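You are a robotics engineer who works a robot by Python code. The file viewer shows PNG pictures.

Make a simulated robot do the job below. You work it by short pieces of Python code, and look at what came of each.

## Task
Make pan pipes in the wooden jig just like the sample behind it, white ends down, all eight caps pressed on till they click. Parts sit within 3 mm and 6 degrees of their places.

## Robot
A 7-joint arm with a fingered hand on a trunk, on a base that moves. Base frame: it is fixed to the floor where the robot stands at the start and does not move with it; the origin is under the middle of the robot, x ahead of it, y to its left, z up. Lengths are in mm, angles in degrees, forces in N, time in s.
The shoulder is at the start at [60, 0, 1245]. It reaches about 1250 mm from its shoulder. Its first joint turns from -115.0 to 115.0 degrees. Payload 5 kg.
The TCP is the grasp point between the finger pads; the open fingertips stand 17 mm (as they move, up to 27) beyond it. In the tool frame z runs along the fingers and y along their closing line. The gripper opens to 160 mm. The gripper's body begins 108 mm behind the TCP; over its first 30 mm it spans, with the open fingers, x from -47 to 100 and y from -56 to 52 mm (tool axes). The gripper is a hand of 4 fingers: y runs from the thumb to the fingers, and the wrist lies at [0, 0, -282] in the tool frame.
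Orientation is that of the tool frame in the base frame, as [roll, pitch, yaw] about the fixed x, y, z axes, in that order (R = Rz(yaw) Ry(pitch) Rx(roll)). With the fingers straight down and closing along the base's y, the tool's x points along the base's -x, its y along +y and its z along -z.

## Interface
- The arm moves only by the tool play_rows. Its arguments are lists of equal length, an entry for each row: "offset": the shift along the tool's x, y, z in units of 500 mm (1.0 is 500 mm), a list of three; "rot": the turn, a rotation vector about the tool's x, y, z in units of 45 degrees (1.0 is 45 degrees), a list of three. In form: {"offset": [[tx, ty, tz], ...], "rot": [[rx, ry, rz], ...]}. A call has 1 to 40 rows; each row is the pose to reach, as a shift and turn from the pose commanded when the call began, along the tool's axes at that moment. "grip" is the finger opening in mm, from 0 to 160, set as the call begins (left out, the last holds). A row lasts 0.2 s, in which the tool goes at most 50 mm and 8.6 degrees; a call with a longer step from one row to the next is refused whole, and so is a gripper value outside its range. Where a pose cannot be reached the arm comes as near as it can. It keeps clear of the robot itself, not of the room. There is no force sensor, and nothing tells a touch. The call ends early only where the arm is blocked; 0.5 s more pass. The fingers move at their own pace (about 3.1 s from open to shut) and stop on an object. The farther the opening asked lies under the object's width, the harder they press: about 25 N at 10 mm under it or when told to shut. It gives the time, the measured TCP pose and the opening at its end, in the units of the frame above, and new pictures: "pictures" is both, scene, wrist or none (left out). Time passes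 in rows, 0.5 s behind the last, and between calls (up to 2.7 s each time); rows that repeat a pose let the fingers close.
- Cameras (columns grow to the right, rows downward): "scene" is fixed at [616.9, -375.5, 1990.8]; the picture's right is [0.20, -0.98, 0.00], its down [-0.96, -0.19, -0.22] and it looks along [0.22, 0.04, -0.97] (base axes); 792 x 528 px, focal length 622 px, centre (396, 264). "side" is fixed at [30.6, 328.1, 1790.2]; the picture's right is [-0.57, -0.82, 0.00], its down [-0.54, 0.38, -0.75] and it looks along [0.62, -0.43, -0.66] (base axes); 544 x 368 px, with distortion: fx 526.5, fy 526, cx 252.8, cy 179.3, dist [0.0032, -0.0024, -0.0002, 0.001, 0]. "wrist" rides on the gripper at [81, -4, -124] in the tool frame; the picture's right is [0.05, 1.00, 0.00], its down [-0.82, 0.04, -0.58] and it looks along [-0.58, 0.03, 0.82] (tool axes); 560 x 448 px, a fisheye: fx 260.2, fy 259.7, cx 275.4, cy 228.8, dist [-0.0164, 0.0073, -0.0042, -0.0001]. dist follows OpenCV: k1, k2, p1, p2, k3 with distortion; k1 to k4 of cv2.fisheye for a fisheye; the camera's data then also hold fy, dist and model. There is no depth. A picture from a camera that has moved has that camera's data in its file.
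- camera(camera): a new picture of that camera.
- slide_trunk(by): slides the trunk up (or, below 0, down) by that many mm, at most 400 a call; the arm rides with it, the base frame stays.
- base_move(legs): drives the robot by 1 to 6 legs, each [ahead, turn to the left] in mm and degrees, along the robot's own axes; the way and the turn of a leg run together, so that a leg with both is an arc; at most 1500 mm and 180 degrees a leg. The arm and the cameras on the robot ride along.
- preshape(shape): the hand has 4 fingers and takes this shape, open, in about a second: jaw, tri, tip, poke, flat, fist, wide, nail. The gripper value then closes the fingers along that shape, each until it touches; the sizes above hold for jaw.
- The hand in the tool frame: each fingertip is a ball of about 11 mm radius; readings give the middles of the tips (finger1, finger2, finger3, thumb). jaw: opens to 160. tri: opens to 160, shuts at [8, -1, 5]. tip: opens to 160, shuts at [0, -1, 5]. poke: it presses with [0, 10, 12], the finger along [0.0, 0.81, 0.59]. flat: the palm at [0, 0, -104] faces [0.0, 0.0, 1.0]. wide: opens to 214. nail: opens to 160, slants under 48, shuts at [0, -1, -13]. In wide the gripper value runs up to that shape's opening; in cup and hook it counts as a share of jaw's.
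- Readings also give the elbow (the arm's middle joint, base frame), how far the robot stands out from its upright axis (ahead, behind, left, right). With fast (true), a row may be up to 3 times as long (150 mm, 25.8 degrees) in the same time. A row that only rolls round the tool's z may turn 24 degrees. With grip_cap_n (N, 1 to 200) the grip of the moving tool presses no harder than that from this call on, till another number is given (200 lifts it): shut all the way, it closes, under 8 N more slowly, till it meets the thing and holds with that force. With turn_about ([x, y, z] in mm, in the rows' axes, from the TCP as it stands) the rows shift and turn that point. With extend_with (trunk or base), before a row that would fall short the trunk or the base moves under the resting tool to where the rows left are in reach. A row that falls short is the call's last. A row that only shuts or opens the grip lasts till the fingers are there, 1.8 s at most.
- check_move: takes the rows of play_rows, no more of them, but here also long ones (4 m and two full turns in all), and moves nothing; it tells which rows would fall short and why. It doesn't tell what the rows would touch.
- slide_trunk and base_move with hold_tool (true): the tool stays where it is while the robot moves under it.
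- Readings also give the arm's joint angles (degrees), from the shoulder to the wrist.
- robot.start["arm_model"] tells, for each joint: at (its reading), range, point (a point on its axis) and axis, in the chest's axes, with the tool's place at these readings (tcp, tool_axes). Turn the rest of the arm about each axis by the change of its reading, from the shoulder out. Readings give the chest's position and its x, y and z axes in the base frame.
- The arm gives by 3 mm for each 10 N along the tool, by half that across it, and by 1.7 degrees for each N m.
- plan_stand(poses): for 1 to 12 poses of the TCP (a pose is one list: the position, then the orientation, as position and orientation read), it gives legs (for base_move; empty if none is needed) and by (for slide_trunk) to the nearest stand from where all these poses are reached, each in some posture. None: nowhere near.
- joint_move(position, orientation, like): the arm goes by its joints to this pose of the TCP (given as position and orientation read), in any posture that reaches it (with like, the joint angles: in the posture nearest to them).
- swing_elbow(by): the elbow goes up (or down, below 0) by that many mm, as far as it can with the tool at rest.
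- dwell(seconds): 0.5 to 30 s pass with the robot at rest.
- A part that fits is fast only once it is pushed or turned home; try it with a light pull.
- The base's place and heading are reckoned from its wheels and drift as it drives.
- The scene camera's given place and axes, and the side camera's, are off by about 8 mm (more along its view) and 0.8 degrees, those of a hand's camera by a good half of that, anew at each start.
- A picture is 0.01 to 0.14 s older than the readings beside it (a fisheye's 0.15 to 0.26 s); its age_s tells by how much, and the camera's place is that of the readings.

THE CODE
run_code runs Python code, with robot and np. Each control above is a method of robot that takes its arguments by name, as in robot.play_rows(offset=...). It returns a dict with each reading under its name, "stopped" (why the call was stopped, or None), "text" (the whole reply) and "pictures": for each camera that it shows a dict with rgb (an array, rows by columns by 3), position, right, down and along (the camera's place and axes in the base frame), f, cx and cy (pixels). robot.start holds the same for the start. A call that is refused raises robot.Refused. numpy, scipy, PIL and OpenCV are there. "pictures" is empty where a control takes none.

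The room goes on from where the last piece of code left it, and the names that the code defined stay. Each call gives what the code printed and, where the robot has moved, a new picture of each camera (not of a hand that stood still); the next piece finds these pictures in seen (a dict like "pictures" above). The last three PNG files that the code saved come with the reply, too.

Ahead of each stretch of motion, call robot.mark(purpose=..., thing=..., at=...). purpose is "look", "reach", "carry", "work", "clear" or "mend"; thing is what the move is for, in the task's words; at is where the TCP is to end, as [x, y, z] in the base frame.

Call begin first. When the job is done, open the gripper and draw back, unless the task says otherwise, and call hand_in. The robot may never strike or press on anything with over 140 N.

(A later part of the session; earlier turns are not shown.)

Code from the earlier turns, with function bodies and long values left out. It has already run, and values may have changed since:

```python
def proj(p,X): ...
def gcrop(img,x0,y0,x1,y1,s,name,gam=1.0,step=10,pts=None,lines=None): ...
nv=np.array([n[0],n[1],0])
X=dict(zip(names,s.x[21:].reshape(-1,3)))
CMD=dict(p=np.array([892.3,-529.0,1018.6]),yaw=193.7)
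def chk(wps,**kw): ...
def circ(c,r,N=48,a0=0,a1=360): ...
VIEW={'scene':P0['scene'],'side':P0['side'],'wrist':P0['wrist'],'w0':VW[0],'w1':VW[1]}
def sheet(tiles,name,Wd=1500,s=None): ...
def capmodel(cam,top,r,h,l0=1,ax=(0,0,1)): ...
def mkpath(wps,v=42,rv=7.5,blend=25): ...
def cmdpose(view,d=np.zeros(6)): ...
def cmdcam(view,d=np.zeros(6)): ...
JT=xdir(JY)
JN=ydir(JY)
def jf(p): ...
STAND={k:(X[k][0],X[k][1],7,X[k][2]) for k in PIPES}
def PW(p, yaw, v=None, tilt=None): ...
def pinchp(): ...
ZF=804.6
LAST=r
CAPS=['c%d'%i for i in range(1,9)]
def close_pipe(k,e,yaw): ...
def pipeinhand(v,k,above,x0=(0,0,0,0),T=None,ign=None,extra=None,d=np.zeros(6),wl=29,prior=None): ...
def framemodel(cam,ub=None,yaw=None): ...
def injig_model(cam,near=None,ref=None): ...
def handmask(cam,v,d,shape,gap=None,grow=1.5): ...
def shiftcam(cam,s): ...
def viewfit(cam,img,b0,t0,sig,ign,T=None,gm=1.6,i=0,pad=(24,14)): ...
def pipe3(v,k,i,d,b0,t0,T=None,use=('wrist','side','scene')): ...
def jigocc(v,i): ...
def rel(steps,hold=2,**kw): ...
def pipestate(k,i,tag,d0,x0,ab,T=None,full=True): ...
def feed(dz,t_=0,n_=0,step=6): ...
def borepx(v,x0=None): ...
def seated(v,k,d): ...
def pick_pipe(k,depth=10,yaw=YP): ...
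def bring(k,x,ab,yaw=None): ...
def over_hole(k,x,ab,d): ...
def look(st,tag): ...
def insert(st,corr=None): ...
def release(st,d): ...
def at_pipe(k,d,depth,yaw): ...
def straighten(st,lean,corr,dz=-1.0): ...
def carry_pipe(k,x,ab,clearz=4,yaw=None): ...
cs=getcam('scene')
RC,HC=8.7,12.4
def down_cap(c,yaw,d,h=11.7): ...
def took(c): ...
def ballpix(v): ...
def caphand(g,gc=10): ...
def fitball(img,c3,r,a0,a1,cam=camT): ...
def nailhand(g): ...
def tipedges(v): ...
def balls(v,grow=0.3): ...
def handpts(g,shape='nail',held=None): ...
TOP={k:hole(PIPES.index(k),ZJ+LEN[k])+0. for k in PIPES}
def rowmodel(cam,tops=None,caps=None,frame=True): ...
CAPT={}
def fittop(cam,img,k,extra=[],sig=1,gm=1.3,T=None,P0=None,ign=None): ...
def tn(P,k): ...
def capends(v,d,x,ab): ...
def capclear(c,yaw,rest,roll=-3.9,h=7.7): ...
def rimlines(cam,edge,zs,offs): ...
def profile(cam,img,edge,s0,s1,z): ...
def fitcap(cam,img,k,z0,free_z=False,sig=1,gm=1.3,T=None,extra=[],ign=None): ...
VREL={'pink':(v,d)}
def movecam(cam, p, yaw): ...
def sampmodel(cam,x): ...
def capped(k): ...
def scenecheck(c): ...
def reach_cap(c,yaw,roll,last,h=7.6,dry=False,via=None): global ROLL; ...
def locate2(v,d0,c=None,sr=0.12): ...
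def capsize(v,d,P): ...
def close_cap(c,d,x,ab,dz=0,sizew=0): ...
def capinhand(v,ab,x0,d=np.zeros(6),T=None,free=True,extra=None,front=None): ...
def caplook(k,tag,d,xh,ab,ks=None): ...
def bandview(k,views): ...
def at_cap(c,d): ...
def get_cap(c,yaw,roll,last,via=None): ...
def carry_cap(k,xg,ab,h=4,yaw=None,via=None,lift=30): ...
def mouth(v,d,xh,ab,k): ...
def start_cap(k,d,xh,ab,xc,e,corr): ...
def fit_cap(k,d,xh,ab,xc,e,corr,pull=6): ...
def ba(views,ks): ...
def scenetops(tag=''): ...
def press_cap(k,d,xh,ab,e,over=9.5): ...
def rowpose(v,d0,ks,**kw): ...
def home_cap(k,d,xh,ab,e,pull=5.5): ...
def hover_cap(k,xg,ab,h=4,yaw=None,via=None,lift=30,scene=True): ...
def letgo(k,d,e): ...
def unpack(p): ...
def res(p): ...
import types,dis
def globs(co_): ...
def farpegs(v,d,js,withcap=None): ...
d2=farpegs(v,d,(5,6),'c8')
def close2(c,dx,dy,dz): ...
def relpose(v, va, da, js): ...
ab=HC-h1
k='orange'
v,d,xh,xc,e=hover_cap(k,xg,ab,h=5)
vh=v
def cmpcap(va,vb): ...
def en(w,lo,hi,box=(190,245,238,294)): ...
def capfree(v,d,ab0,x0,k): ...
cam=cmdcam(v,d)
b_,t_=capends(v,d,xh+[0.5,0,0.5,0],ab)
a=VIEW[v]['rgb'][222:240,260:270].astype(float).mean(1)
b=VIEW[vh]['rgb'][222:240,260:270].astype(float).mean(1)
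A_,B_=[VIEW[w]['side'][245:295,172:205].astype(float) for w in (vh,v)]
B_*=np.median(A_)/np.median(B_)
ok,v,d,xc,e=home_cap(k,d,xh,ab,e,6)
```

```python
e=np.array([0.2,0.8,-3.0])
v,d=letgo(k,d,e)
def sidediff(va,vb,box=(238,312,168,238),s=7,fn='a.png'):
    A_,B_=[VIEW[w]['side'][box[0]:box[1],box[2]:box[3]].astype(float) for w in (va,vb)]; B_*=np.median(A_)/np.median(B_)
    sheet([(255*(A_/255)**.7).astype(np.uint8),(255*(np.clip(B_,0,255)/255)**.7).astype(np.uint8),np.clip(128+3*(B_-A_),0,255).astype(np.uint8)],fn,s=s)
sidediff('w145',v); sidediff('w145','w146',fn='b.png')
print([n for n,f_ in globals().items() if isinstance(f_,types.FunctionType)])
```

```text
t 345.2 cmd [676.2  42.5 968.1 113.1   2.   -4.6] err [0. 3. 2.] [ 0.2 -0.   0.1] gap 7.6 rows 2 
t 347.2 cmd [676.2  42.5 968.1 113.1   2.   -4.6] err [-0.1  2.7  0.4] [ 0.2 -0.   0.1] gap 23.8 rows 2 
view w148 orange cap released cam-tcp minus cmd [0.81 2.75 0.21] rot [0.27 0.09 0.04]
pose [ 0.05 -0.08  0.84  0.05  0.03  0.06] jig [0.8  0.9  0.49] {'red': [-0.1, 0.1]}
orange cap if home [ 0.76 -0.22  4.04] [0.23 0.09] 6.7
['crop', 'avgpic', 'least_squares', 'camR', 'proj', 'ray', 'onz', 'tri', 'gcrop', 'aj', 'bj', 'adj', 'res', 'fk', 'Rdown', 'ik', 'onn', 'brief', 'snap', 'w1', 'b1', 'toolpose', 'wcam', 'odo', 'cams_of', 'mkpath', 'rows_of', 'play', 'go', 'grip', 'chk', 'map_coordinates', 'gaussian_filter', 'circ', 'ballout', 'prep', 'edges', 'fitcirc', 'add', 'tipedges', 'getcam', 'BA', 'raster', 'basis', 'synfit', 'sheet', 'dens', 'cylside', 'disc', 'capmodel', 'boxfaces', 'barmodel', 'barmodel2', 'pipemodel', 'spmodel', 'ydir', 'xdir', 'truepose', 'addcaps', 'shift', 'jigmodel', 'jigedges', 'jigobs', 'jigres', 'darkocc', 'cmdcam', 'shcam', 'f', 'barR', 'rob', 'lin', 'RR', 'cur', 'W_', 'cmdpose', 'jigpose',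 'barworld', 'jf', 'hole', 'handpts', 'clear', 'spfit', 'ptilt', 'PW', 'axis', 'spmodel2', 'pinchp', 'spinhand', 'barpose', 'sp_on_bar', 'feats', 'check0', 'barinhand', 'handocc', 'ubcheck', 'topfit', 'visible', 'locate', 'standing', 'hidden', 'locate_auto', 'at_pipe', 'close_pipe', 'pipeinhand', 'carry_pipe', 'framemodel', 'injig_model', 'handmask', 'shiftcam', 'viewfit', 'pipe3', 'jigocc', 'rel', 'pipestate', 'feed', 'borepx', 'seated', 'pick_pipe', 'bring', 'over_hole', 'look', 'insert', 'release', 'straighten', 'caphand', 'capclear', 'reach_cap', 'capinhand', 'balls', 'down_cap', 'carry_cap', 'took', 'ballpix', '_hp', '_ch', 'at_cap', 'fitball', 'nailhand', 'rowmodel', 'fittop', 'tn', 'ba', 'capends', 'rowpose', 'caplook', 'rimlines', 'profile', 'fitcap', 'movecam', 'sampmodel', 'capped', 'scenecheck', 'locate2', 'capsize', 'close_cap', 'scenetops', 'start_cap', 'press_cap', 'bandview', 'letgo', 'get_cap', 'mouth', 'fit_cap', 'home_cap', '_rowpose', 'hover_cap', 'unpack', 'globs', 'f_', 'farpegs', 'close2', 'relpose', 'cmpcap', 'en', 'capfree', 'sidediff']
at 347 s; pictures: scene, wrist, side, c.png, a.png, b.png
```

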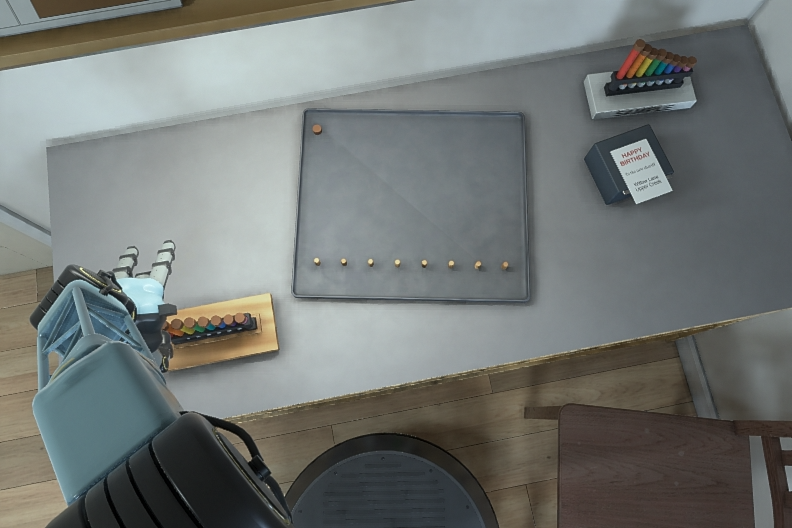

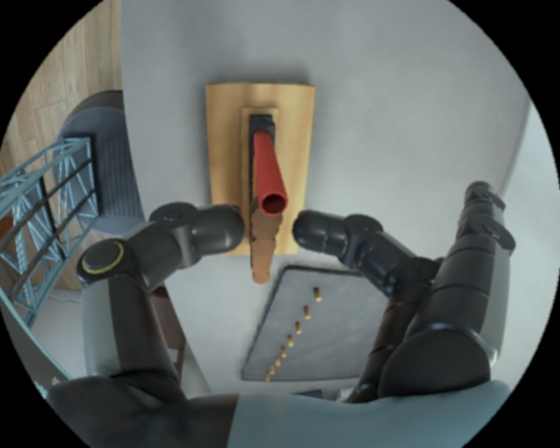

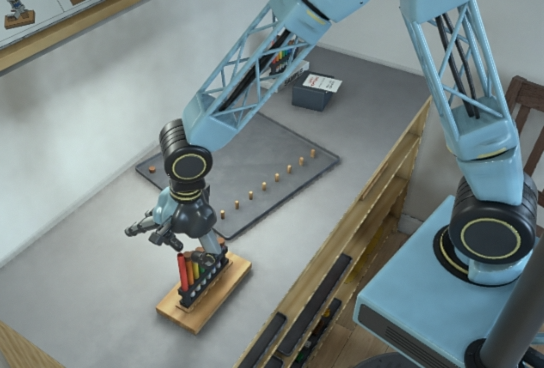

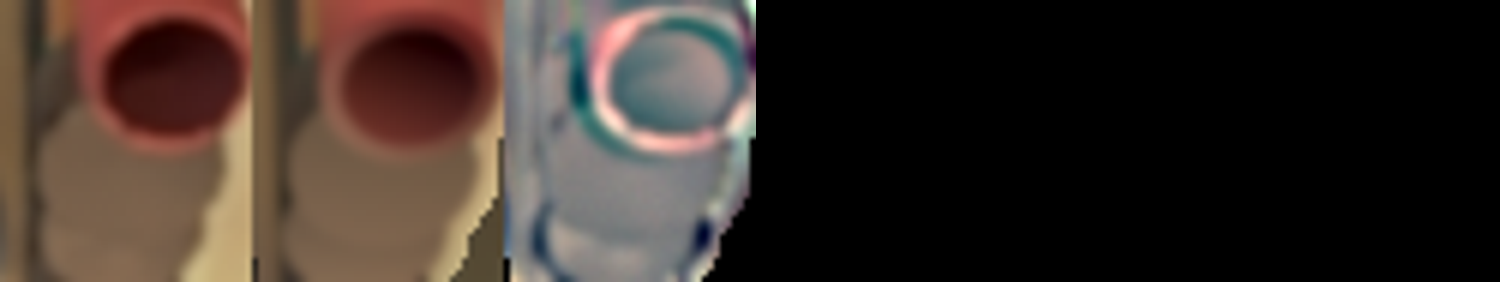

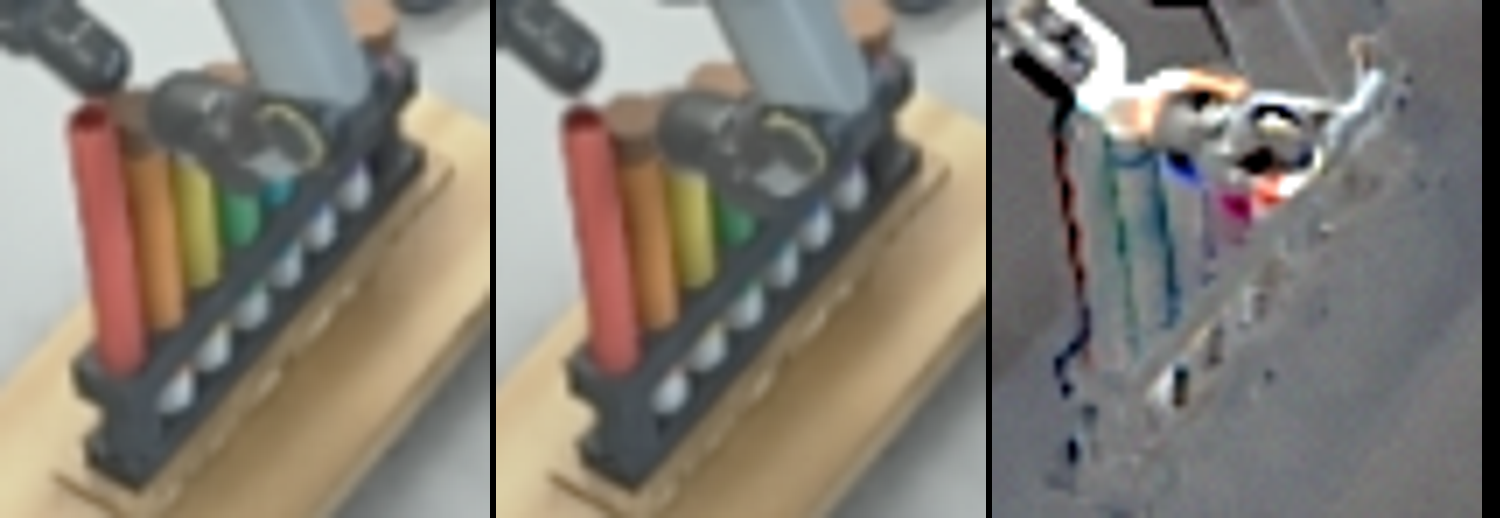

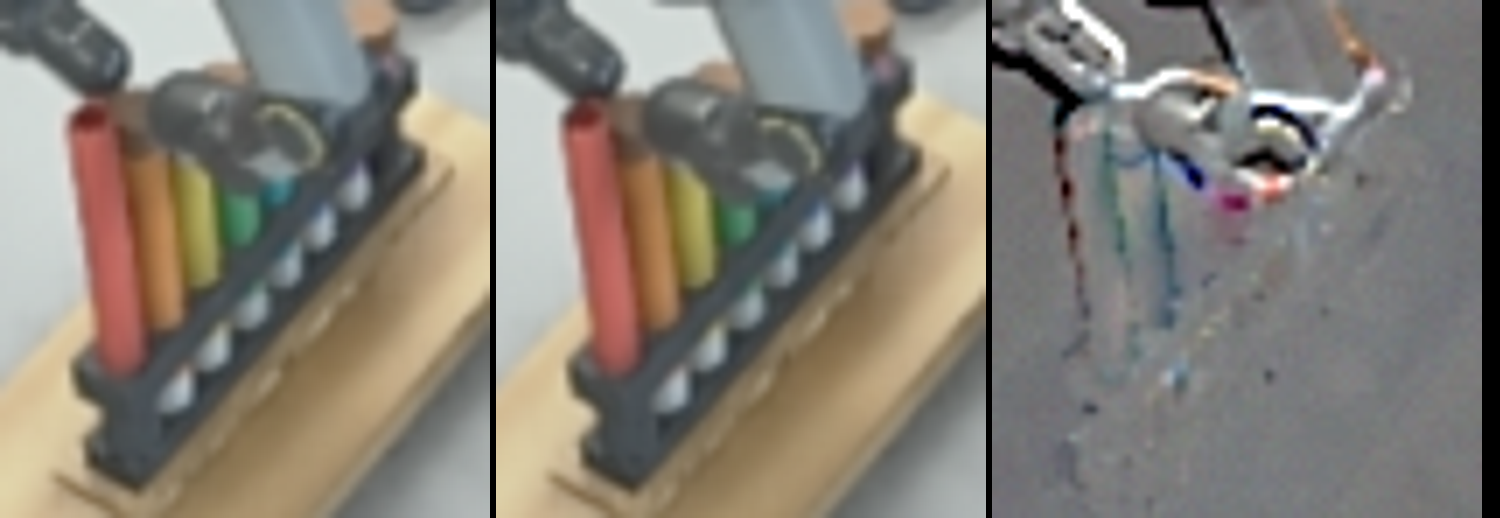

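```python
d141=d2.copy(); cam=cmdcam('w141',d141)
lines=[proj(cam,np.array([nv*n_+np.array([-nv[1],nv[0],0])*s_+[0,0,800] for s_ in np.linspace(-1100,-650,40)])) for n_ in (1075,1085,1095,1105)]
gcrop(VIEW['w141']['rgb'],380,0,560,260,4,'a.png',1.2,lines=lines)
tp,tR=cmdpose('w141',d141); wr=tp+tR@[0,0,-282]; print('wrist',wr.round(1),wr@nv)
print([ (k_,type(VIEW['w141'].get(k_))) for k_ in ('scene','side')], [k_ for k_ in VIEW if not k_[1:].isdigit()])
print(nv@X['c1'])
for yaw in range(196,224,4): print(yaw,[ (r_,float(np.round(capclear('c1',yaw,CAPS,r_)[0],1)),capclear('c1',yaw,CAPS,r_)[1]) for r_ in (-5,-6,-7)])
print(proj(cs,[wr+np.array([r_,0,0]) for r_ in (0,40,50,60,70)]).round(1)); print(robot.start['arm_model'])
```

```text
wrist [1177.4 -401.8 1091.5] 933.2396832959124
[('scene', <class 'NoneType'>), ('side', <class 'NoneType'>)] ['scene', 'side', 'wrist']
1021.0940391017787
196 [(-5, 2.1, 'rim'), (-6, 2.5, 'rim'), (-7, 3.0, 'rim')]
200 [(-5, 2.1, 'rim'), (-6, 2.6, 'rim'), (-7, 3.1, 'rim')]
204 [(-5, 2.3, 'rim'), (-6, 2.8, 'rim'), (-7, 3.3, 'rim')]
208 [(-5, 2.5, 'rim'), (-6, 2.9, 'rim'), (-7, 3.4, 'rim')]
212 [(-5, 2.7, 'rim'), (-6, 3.2, 'rim'), (-7, 3.6, 'rim')]
216 [(-5, 3.1, 'rim'), (-6, 3.6, 'rim'), (-7, 3.4, 'wall')]
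220 [(-5, 3.4, 'rim'), (-6, 2.8, 'wall'), (-7, 1.3, 'wall')]
[[491.3  67.8]
 [495.6  46.4]
 [496.7  41.1]
 [497.8  35.8]
 [498.8  30.5]]
{'at': [48.0, 22.75, 25.08, 112.22, -12.81, 47.7, -105.96], 'range': [[-112.0, 112.0], [-18.0, 155.0], [-147.0, 147.0], [2.0, 147.0], [-164.0, 164.0], [-115.0, 115.0], [-172.0, 172.0]], 'point': [[59.9, 0.1, -99.9], [59.9, 0.1, 0.1], [98.7, -43.0, 138.2], [226.9, -157.9, 445.3], [356.3, -204.9, 377.2], [579.2, -268.6, 166.4], [579.2, -268.6, 96.4]], 'axis': [[0.0001, -0.0001, -1.0], [0.7431, 0.6692, 0.0], [0.2588, -0.2874, 0.9222], [0.4115, 0.8966, 0.1639], [0.7112, -0.2033, -0.673], [0.2749, 0.9615, -0.0001], [0.0001, -0.0001, -1.0]], 'slides': [False, False, False, False, False, False, False], 'tcp': [579.2, -268.7, -115.4], 'tool_axes': [[-1.0, -0.0001, -0.0001], [-0.0001, 1.0, -0.0001], [0.0001, -0.0001, -1.0]]}
at 347 s; pictures: a.png
```

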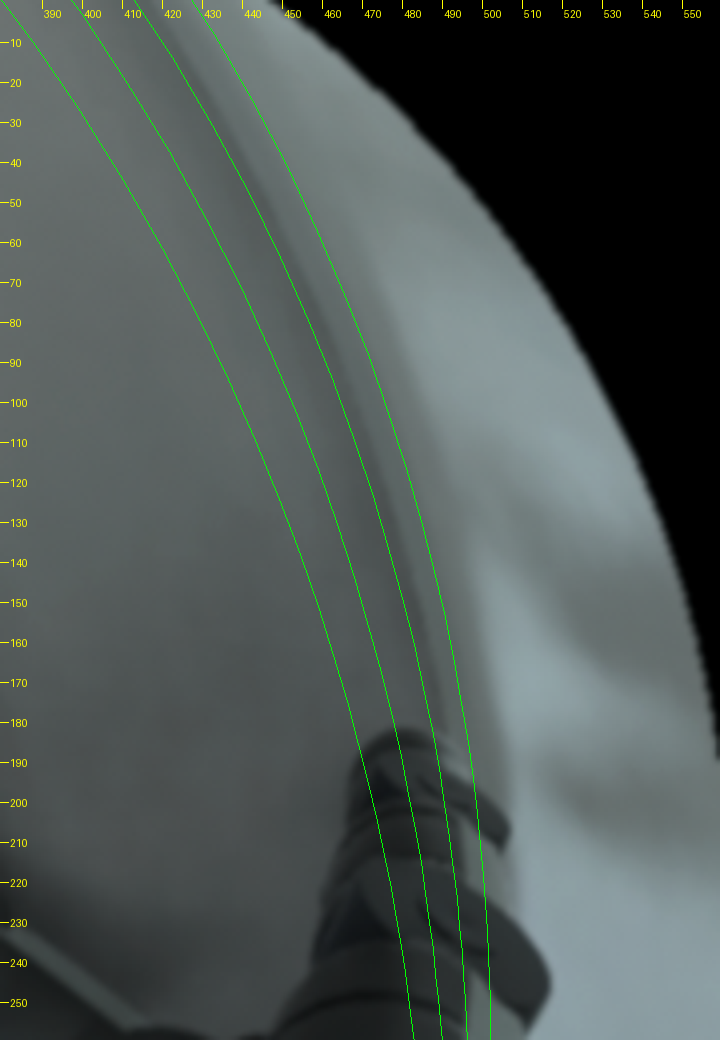

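```python
DTC=np.array([1.6,-1.0,-1.2,0,0.07,0.])
yaw1=204; ROLL=-6; g1=np.r_[X['c1'][:2],ZF+8]
via1=[PW(g1-nv*130+[0,0,105],yaw1-8,42)]; ROLL=-5
wp=reach_cap('c1',yaw1,-6,'orange',h=8.0,dry=True,via=via1); print(np.array([w[0] for w in wp]).round(1)); chk(wp,blend=16); print(len(mkpath(wp,blend=16)))
```

```text
c1 unchanged in scene picture 1.0
clearance {'Jred': 10, 'Jyellow': 14, 'wall': 19, 'Jgreen': 32}
clearance {'c1': 2, 'Jorange': 3, 'Jred': 10, 'Jyellow': 14}
[[ 676.2   42.5  988.1  113.1    2.    -4.6]
 [ 720.3   16.   990.2  122.2    3.2   -5.1]
 [1020.8 -130.2  916.   196.     5.8    1.7]
 [1130.8  -74.3  860.2  204.     5.5    2.4]
 [1138.8  -79.3  832.2  204.     5.5    2.4]
 [1138.8  -79.3  812.2  204.     5.5    2.4]]
every row is in reach
fingertips at the last pose, as now bent (base frame): [[1062.0, 22.0, 841.0], [1131.0, -58.0, 827.0], [1117.0, 45.0, 839.0], [1150.0, -101.0, 824.0]]
20
at 347 s; pictures: scene, wrist, side
```

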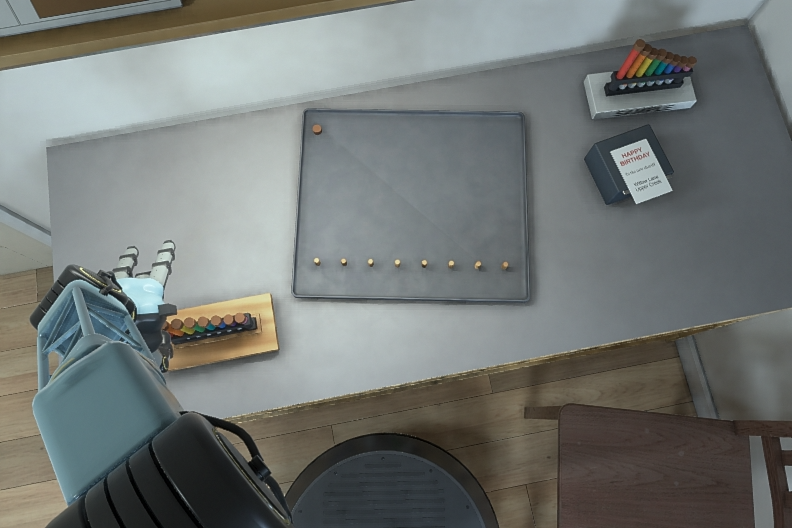

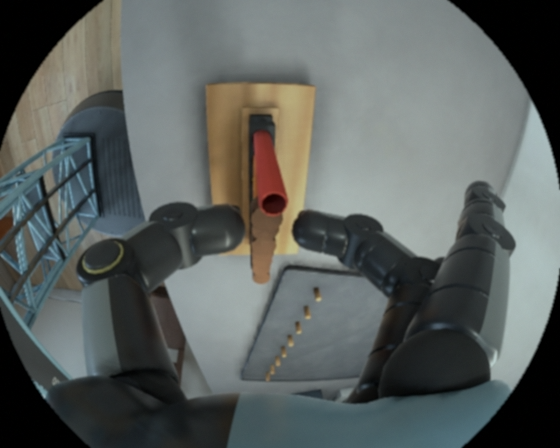

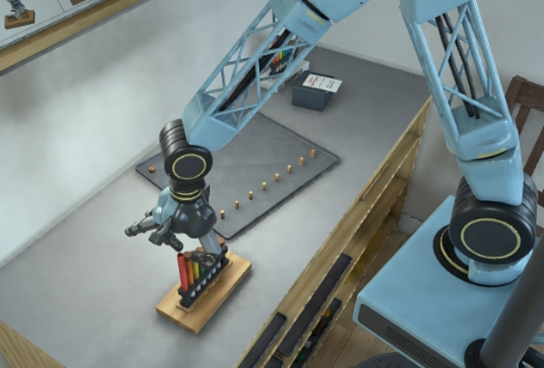

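```python
DTC=np.array([0.0,0.0,-1.1,0,0.05,0.])
v,d,x,ab=reach_cap('c1',yaw1,-6,'orange',h=8.0,via=via1); print(LAST['text'])
```

```text
c1 unchanged in scene picture 1.0
clearance {'Jred': 10, 'Jyellow': 14, 'wall': 18, 'Jgreen': 32}
clearance {'Jorange': 3, 'c1': 4, 'Jred': 10, 'Jyellow': 14}
t 351.7 cmd [1140.4  -80.3  812.1  204.     5.5    2.4] err [0.3 1.7 1.1] [ 0.1  0.  -0.1] gap 23.8 rows 22 
view w149 at c1 cam-tcp minus cmd [-0.58  0.47 -0.77] rot [ 0.03  0.14 -0.07]
w149 offset [-0.81  1.4  -1.09 -0.    0.05 -0.  ] sdz 1.16 {'c1': [0.0, -0.0]}
cap top [-0.2  -1.58] bottom [] [0.08 0.05] 2.4
nails over floor 8.01 size says 6.66
time_s: 351.7
position: [1140.7, -78.6, 813.2]
orientation: [173.9, 0.0, -156.1]
finger_gap: 23.8
shape: nail
fingertips: [[29.8, 124.6, -14.5], [-0.1, 21.6, -12.3], [-30.0, 125.0, -14.7], [-0.3, -24.7, -13.3]]
joint angles: [13.2, 70.7, 41.5, 59.4, -37.5, 62.4, -77.0]
elbow: [805.8, -359.0, 1268.6]
joints allow a turn about the tool's z of: [280.0, -100.0]
trunk travel left (down, up): [-490.0, 500.0]
robot x, y, heading: [266.9, -405.3, 13.5]
stands out: [995.0, 310.0, 350.0, 350.0]
chest position: [266.7, -403.1, 1134.7]
chest axes: [[0.9719, 0.2355, -0.0001], [-0.2355, 0.9719, -0.0001], [0.0001, 0.0001, 1.0]]
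at 352 s; pictures: scene, wrist, side, a.png, b.png
```

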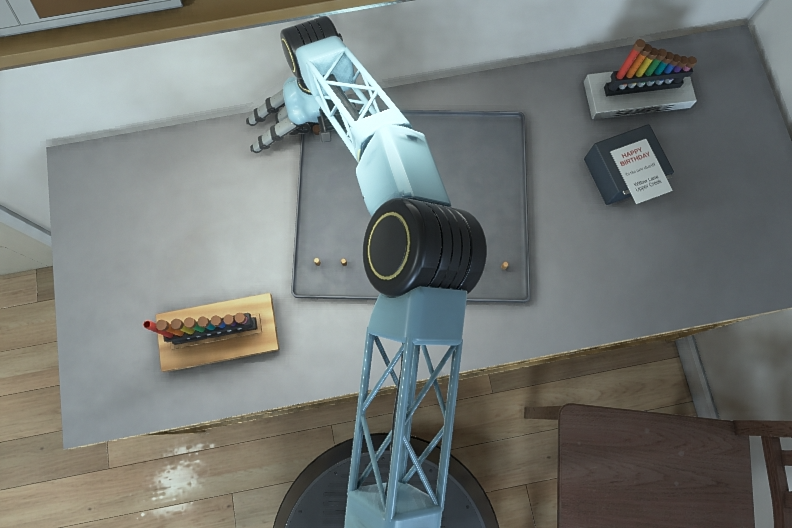

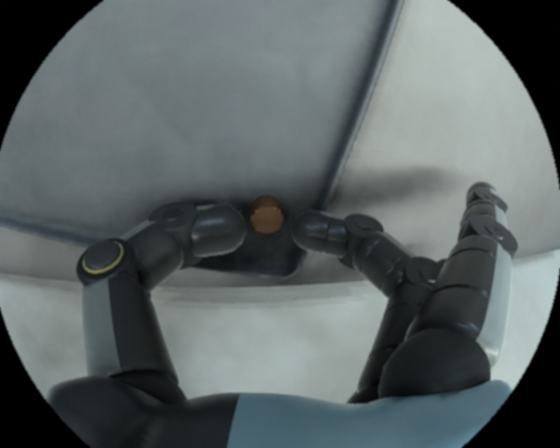

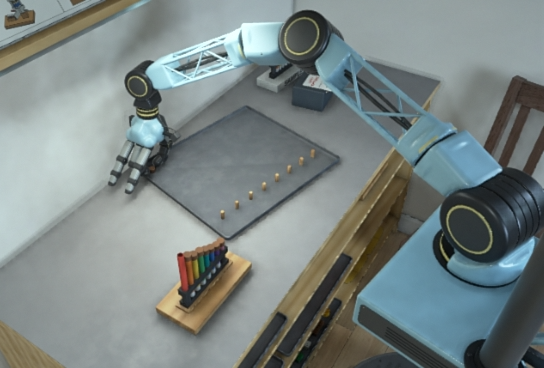

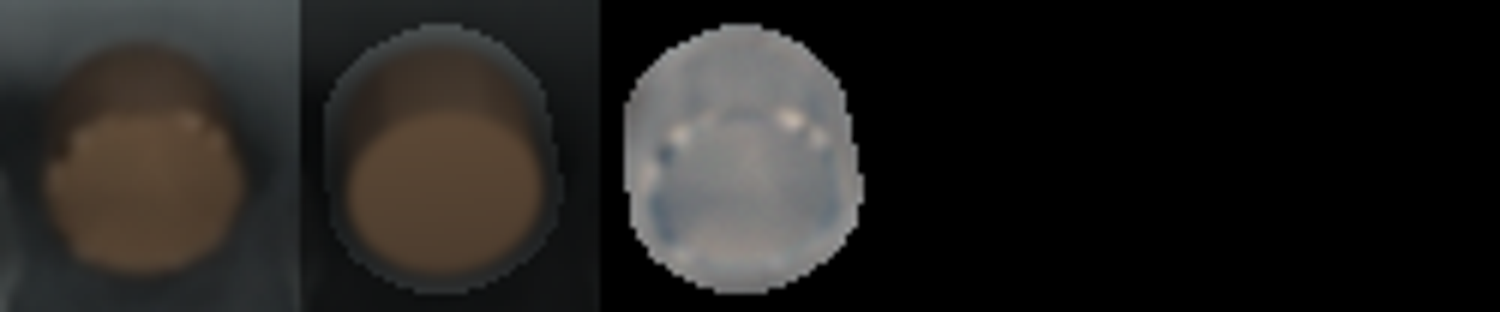

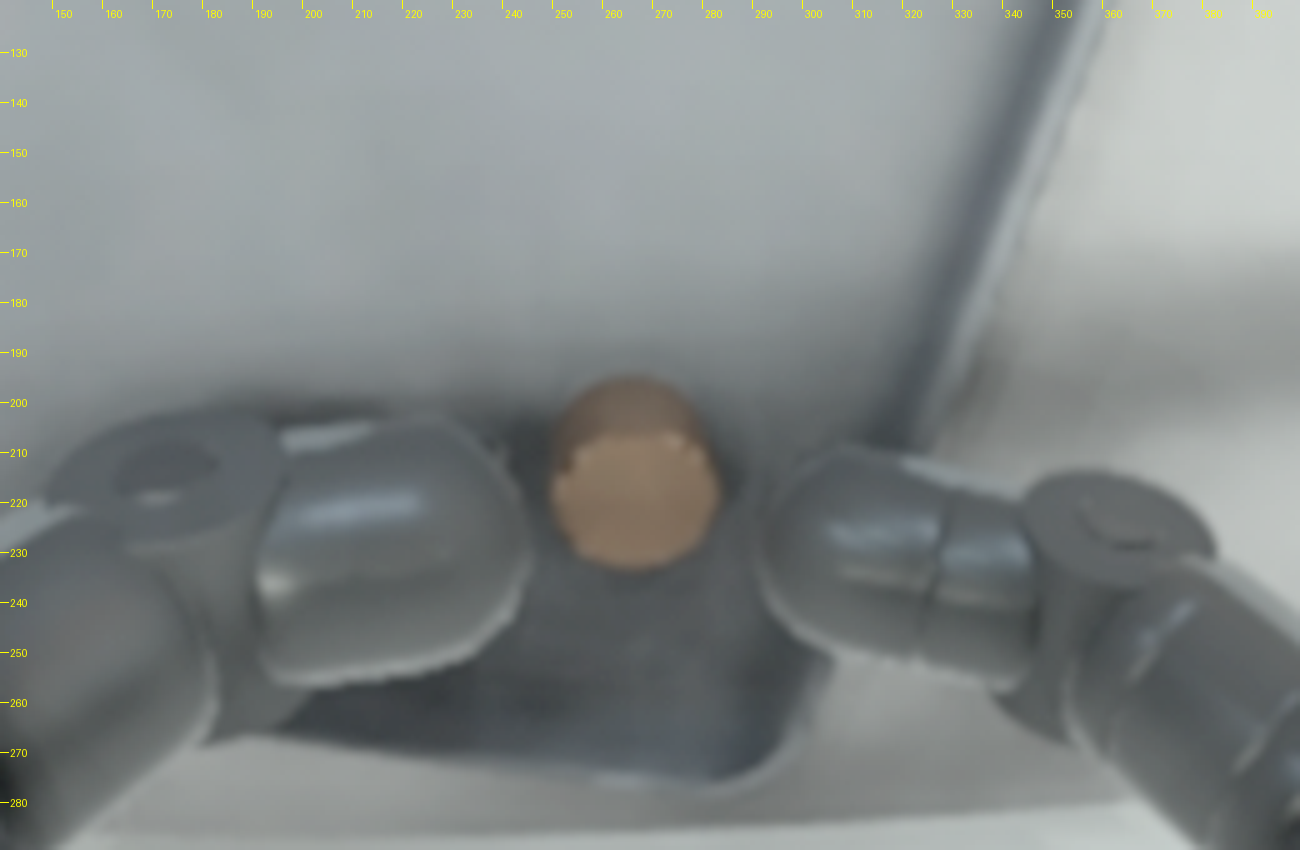

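```python
va=v; v=close2('c1',0,0,0); ab=HC-7.7; T=[]
xg,b_,t_=capinhand(v,ab,(0,-1.5,0,-1.5),T=T); sheet(T,'a.png',s=6); gcrop(VIEW[v]['rgb'],215,180,325,260,12,'b.png',0.55)
scenetops()
tops,dd=ba([VREL['orange'][0]],['red'])
```

```text
t 353.8 cmd [1140.4  -80.3  812.1  204.     5.5    2.4] err [0.3 1.7 1.4] [ 0.1  0.  -0.2] gap 10.3 rows 4 
[[30.7, 103.3, 0.6], [0.2, 14.9, -11.7], [-29.7, 102.8, 1.1], [0.2, -19.3, -14.2]]
view w150 grip c1 cam-tcp minus cmd [-0.63  0.56 -0.46] rot [ 0.04  0.13 -0.09]
cap top [-1.63 -1.1 ] bottom [ 1.45 -2.79] [0.11 0.21 0.22 0.18] 1.7
scene {'red': [-0.73, 1.28], 'orange': [0.83, -1.0], 'yellow': [1.23, -0.4], 'green': [0.54, -0.47], 'teal': [0.67, -0.5], 'blue': [0.7, -0.29], 'purple': [0.33, -0.31], 'pink': [0.84, 0.07]}
BA dz 0.7 scene [0.07 0.14] chi 0.21
{'red': [-0.59, 1.56]}
at 354 s; pictures: scene, wrist, side, a.png, b.png
```

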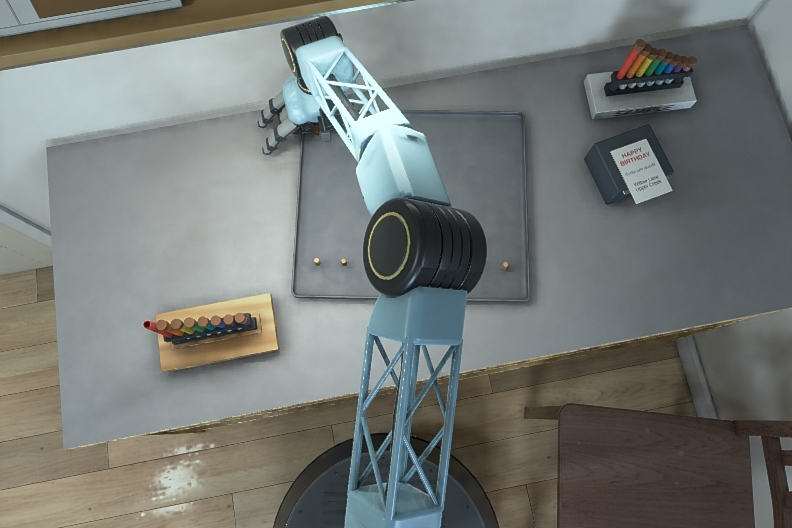

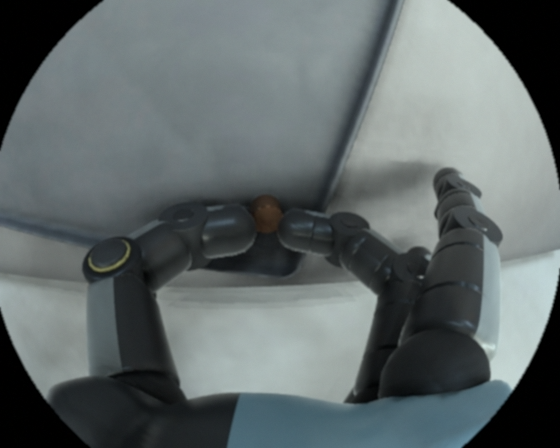

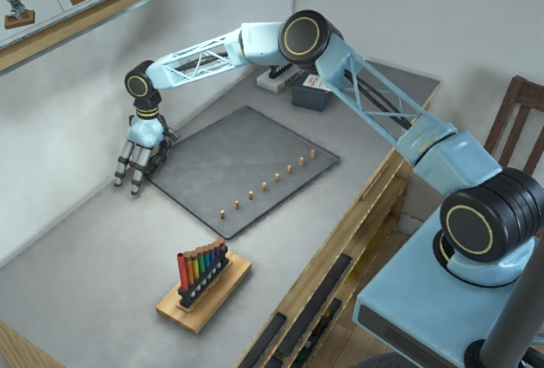

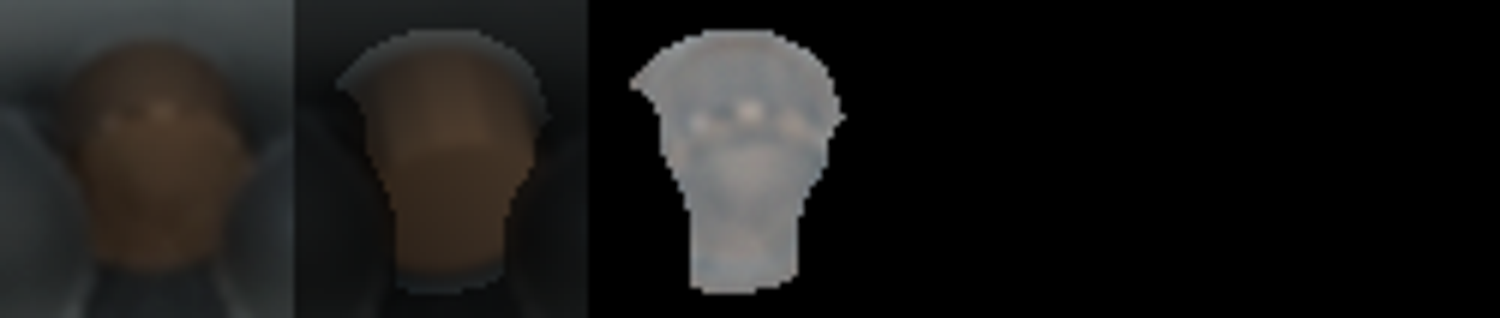

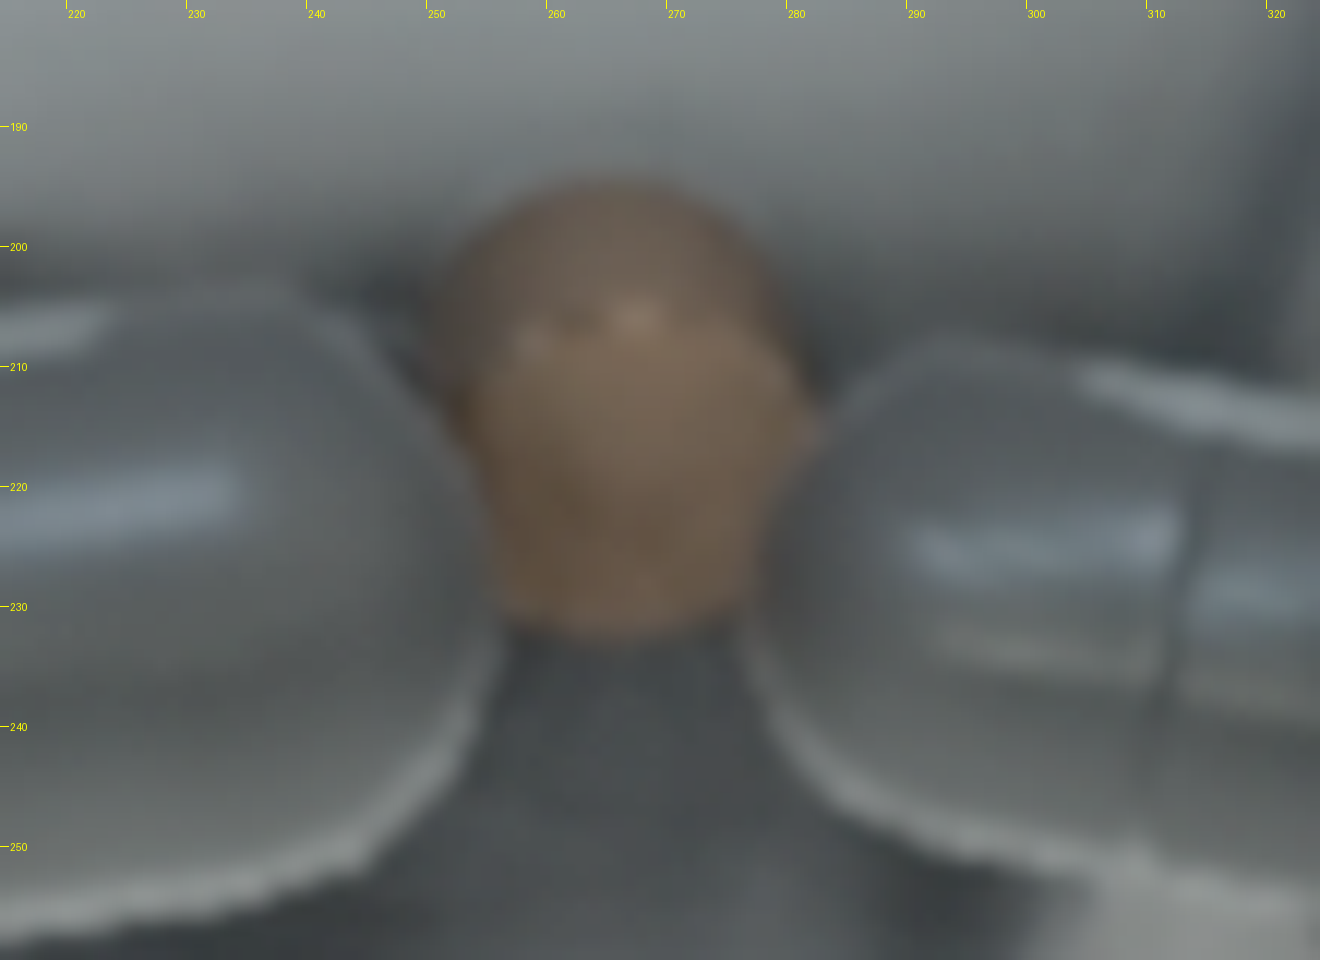

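```python
xg=np.array([0.25,-1.7,0.45,-1.9]); k='red'; TOP['red']=tops['red']; STAND['Jred']=(*TOP['red'][:2],7,TOP['red'][2])
via2=[PW(pinchp()-nv*40+[0,0,58],yaw1,30),PW(pinchp()-nv*130+[0,0,105],yaw1-10,42)]
d=carry_cap(k,xg,ab,h=9,via=via2,lift=22); xh=np.array([xg[0],-1.8,0.45,-1.8])
v,d,xc,e=caplook(k,'hover',d,xh,ab); vh=v
def redtop(v,d,xc,ab):
    cam=cmdcam(v,d); b,t=capends(v,d,xc,ab); T=[]; ex=capmodel(cam,t,RC,HC,1,(t-b)/np.linalg.norm(t-b))+balls(v)
    P,uv,sd,rms=fittop(cam,VIEW[v]['rgb'],'red',ex,T=T); sheet(T,'a.png',s=9); print('red top seen at',tn(P,'red'),sd.round(2),round(rms,1),'known',tn(TOP['red'],'red')); return P,uv
Pr,uv=redtop(v,d,xc,ab)
```

```text
clearance {'wall': 18, 'Jyellow': 46, 'Jgreen': 64, 'shelf': 78}
clearance {'wall': 18, 'Jorange': 24, 'Jyellow': 46, 'Jgreen': 64}
t 358.7 cmd [ 670.5   61.4 1004.2  113.1    2.3   -5.5] err [-1.2  2.9  1.5] [-0.1 -0.   0.2] gap 10.0 rows 24 
view w151 red cap hover cam-tcp minus cmd [-0.89  1.09 -0.25] rot [-0.05 -0.05  0.24]
jig pose [ 0.02 -0.2   1.69 -0.02  0.02  0.15]
MOUTH t,n,z [ 1.05 -0.84 10.49] gap 10.0
cap top [ 0.09 -1.75] bottom [ 0.9  -1.81] [0.12 0.1  0.1  0.05] 2.9
red top seen at [-0.59  1.46  0.7 ] [0.09 0.05] 2.0 known [-0.59  1.56  0.7 ]
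at 359 s; pictures: scene, wrist, side, b.png, c.png, a.png
```

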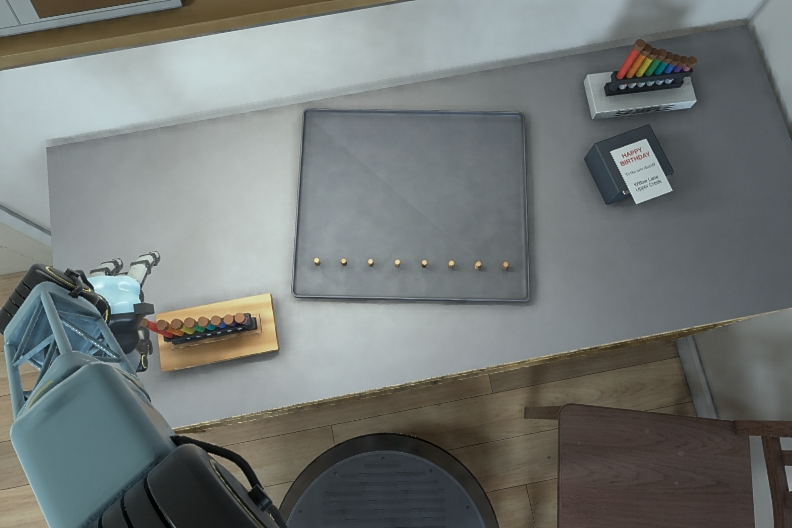

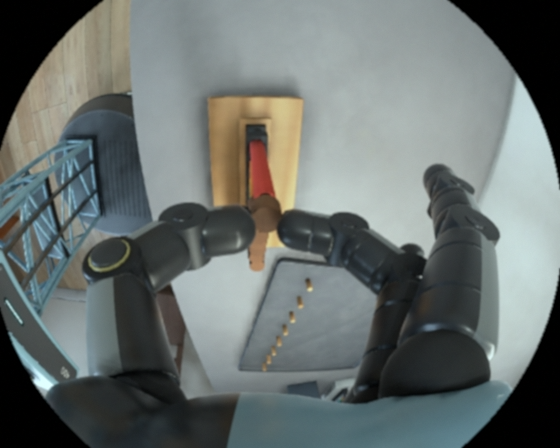

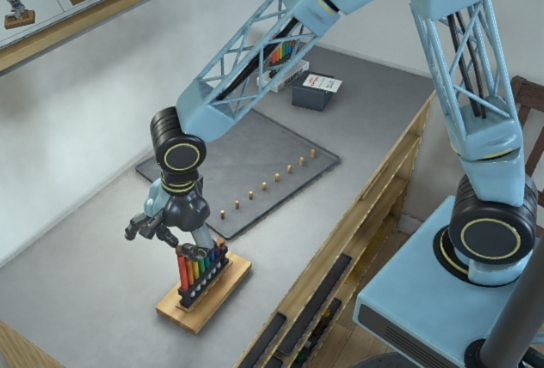

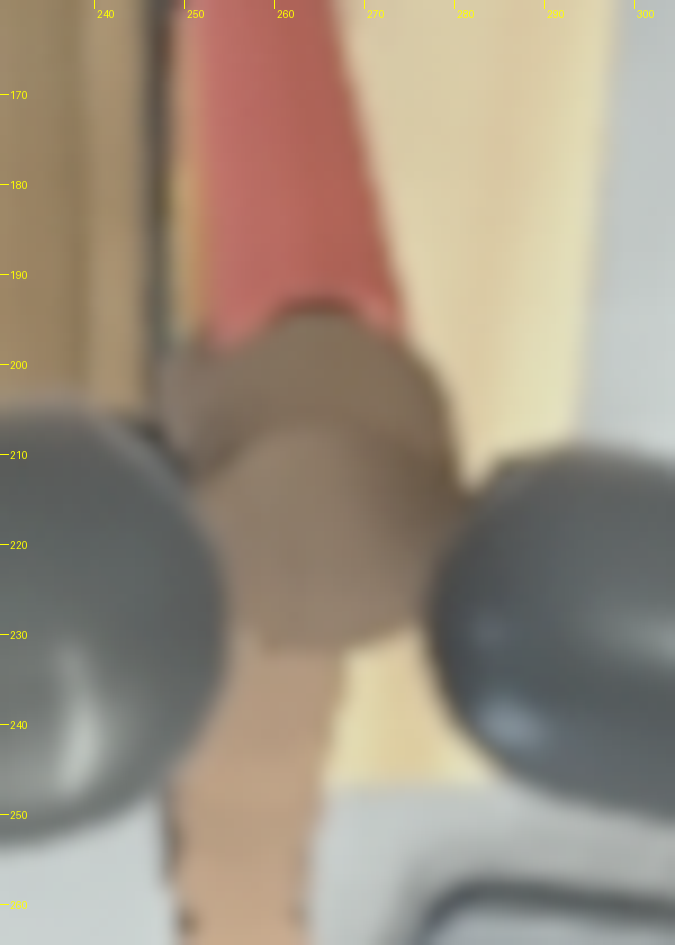

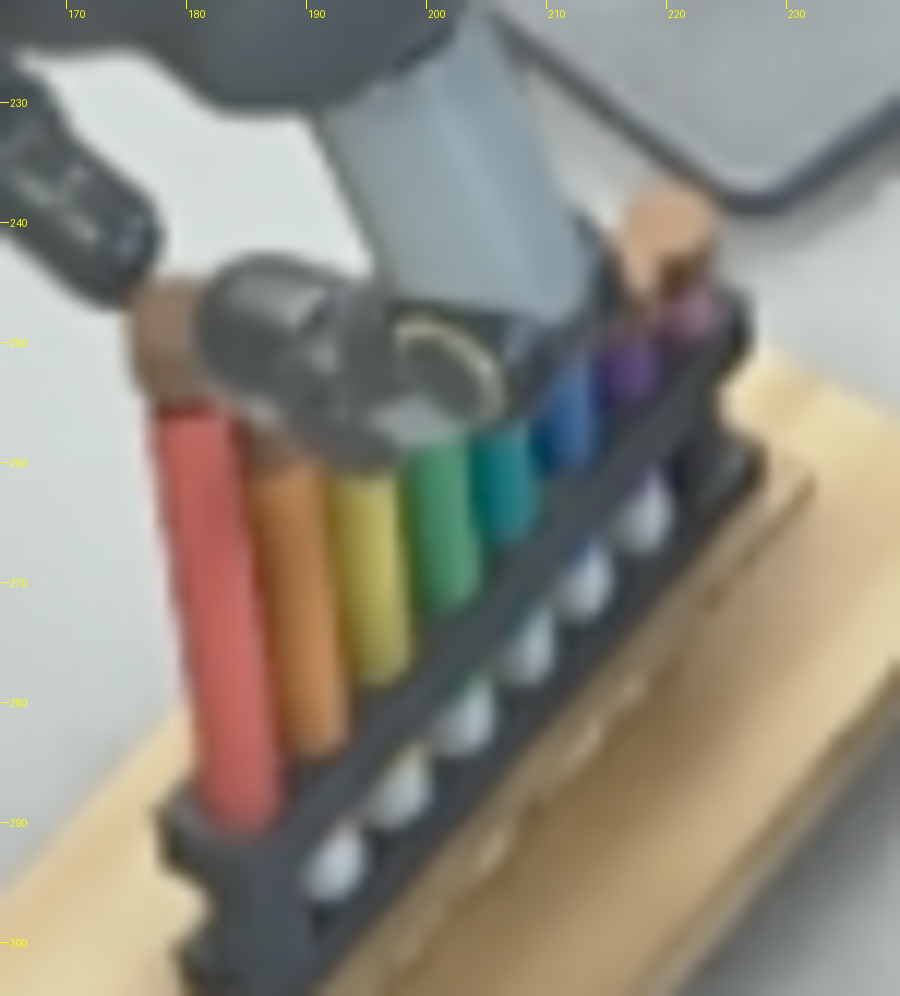

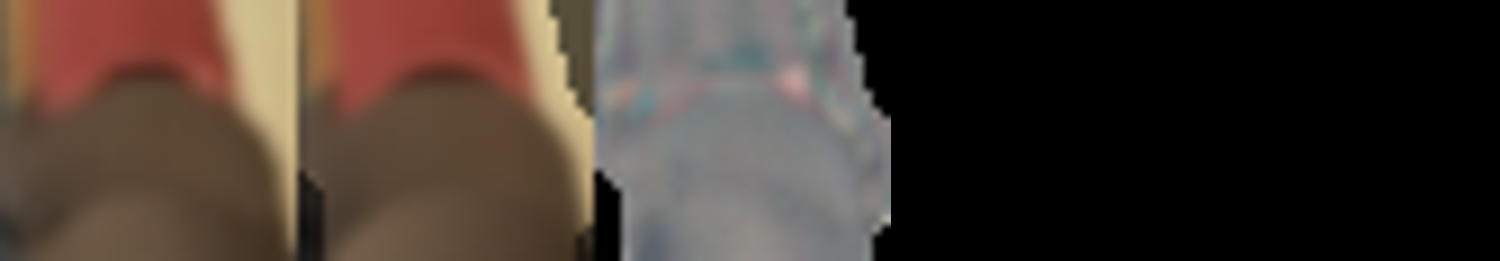

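```python
robot.mark(purpose='work',thing='cap',at=(CMD['p']-1.15*JT+0.7*JN-[0,0,19.5]).tolist())
rel([(-0.9,0.55,-3.5),(-1.15,0.7,-6.5),(-1.15,0.7,-7.7)])
v,d,xc,e=caplook(k,'near',d,xh,ab); Pr,uv=redtop(v,d,xc,ab)
```

```text
t 359.9 cmd [671.6  60.6 996.5 113.1   2.3  -5.5] err [0.4 2.1 1.4] [-0.1 -0.   0.3] gap 10.0 rows 5 
view w152 red cap near cam-tcp minus cmd [ 0.22  2.87 -0.76] rot [ 0.05 -0.06  0.24]
jig pose [ 1.34 -0.63  1.1  -0.02  0.03  0.18]
MOUTH t,n,z [-1.02  0.9   2.2 ] gap 10.0
cap top [ 0.05 -1.73] bottom [ 0.99 -1.89] [0.11 0.11 0.1  0.05] 2.9
red top seen at [0.17 1.07 0.7 ] [0.45 0.13] 2.2 known [-0.59  1.56  0.7 ]
at 360 s; pictures: scene, wrist, side, b.png, c.png, a.png
```

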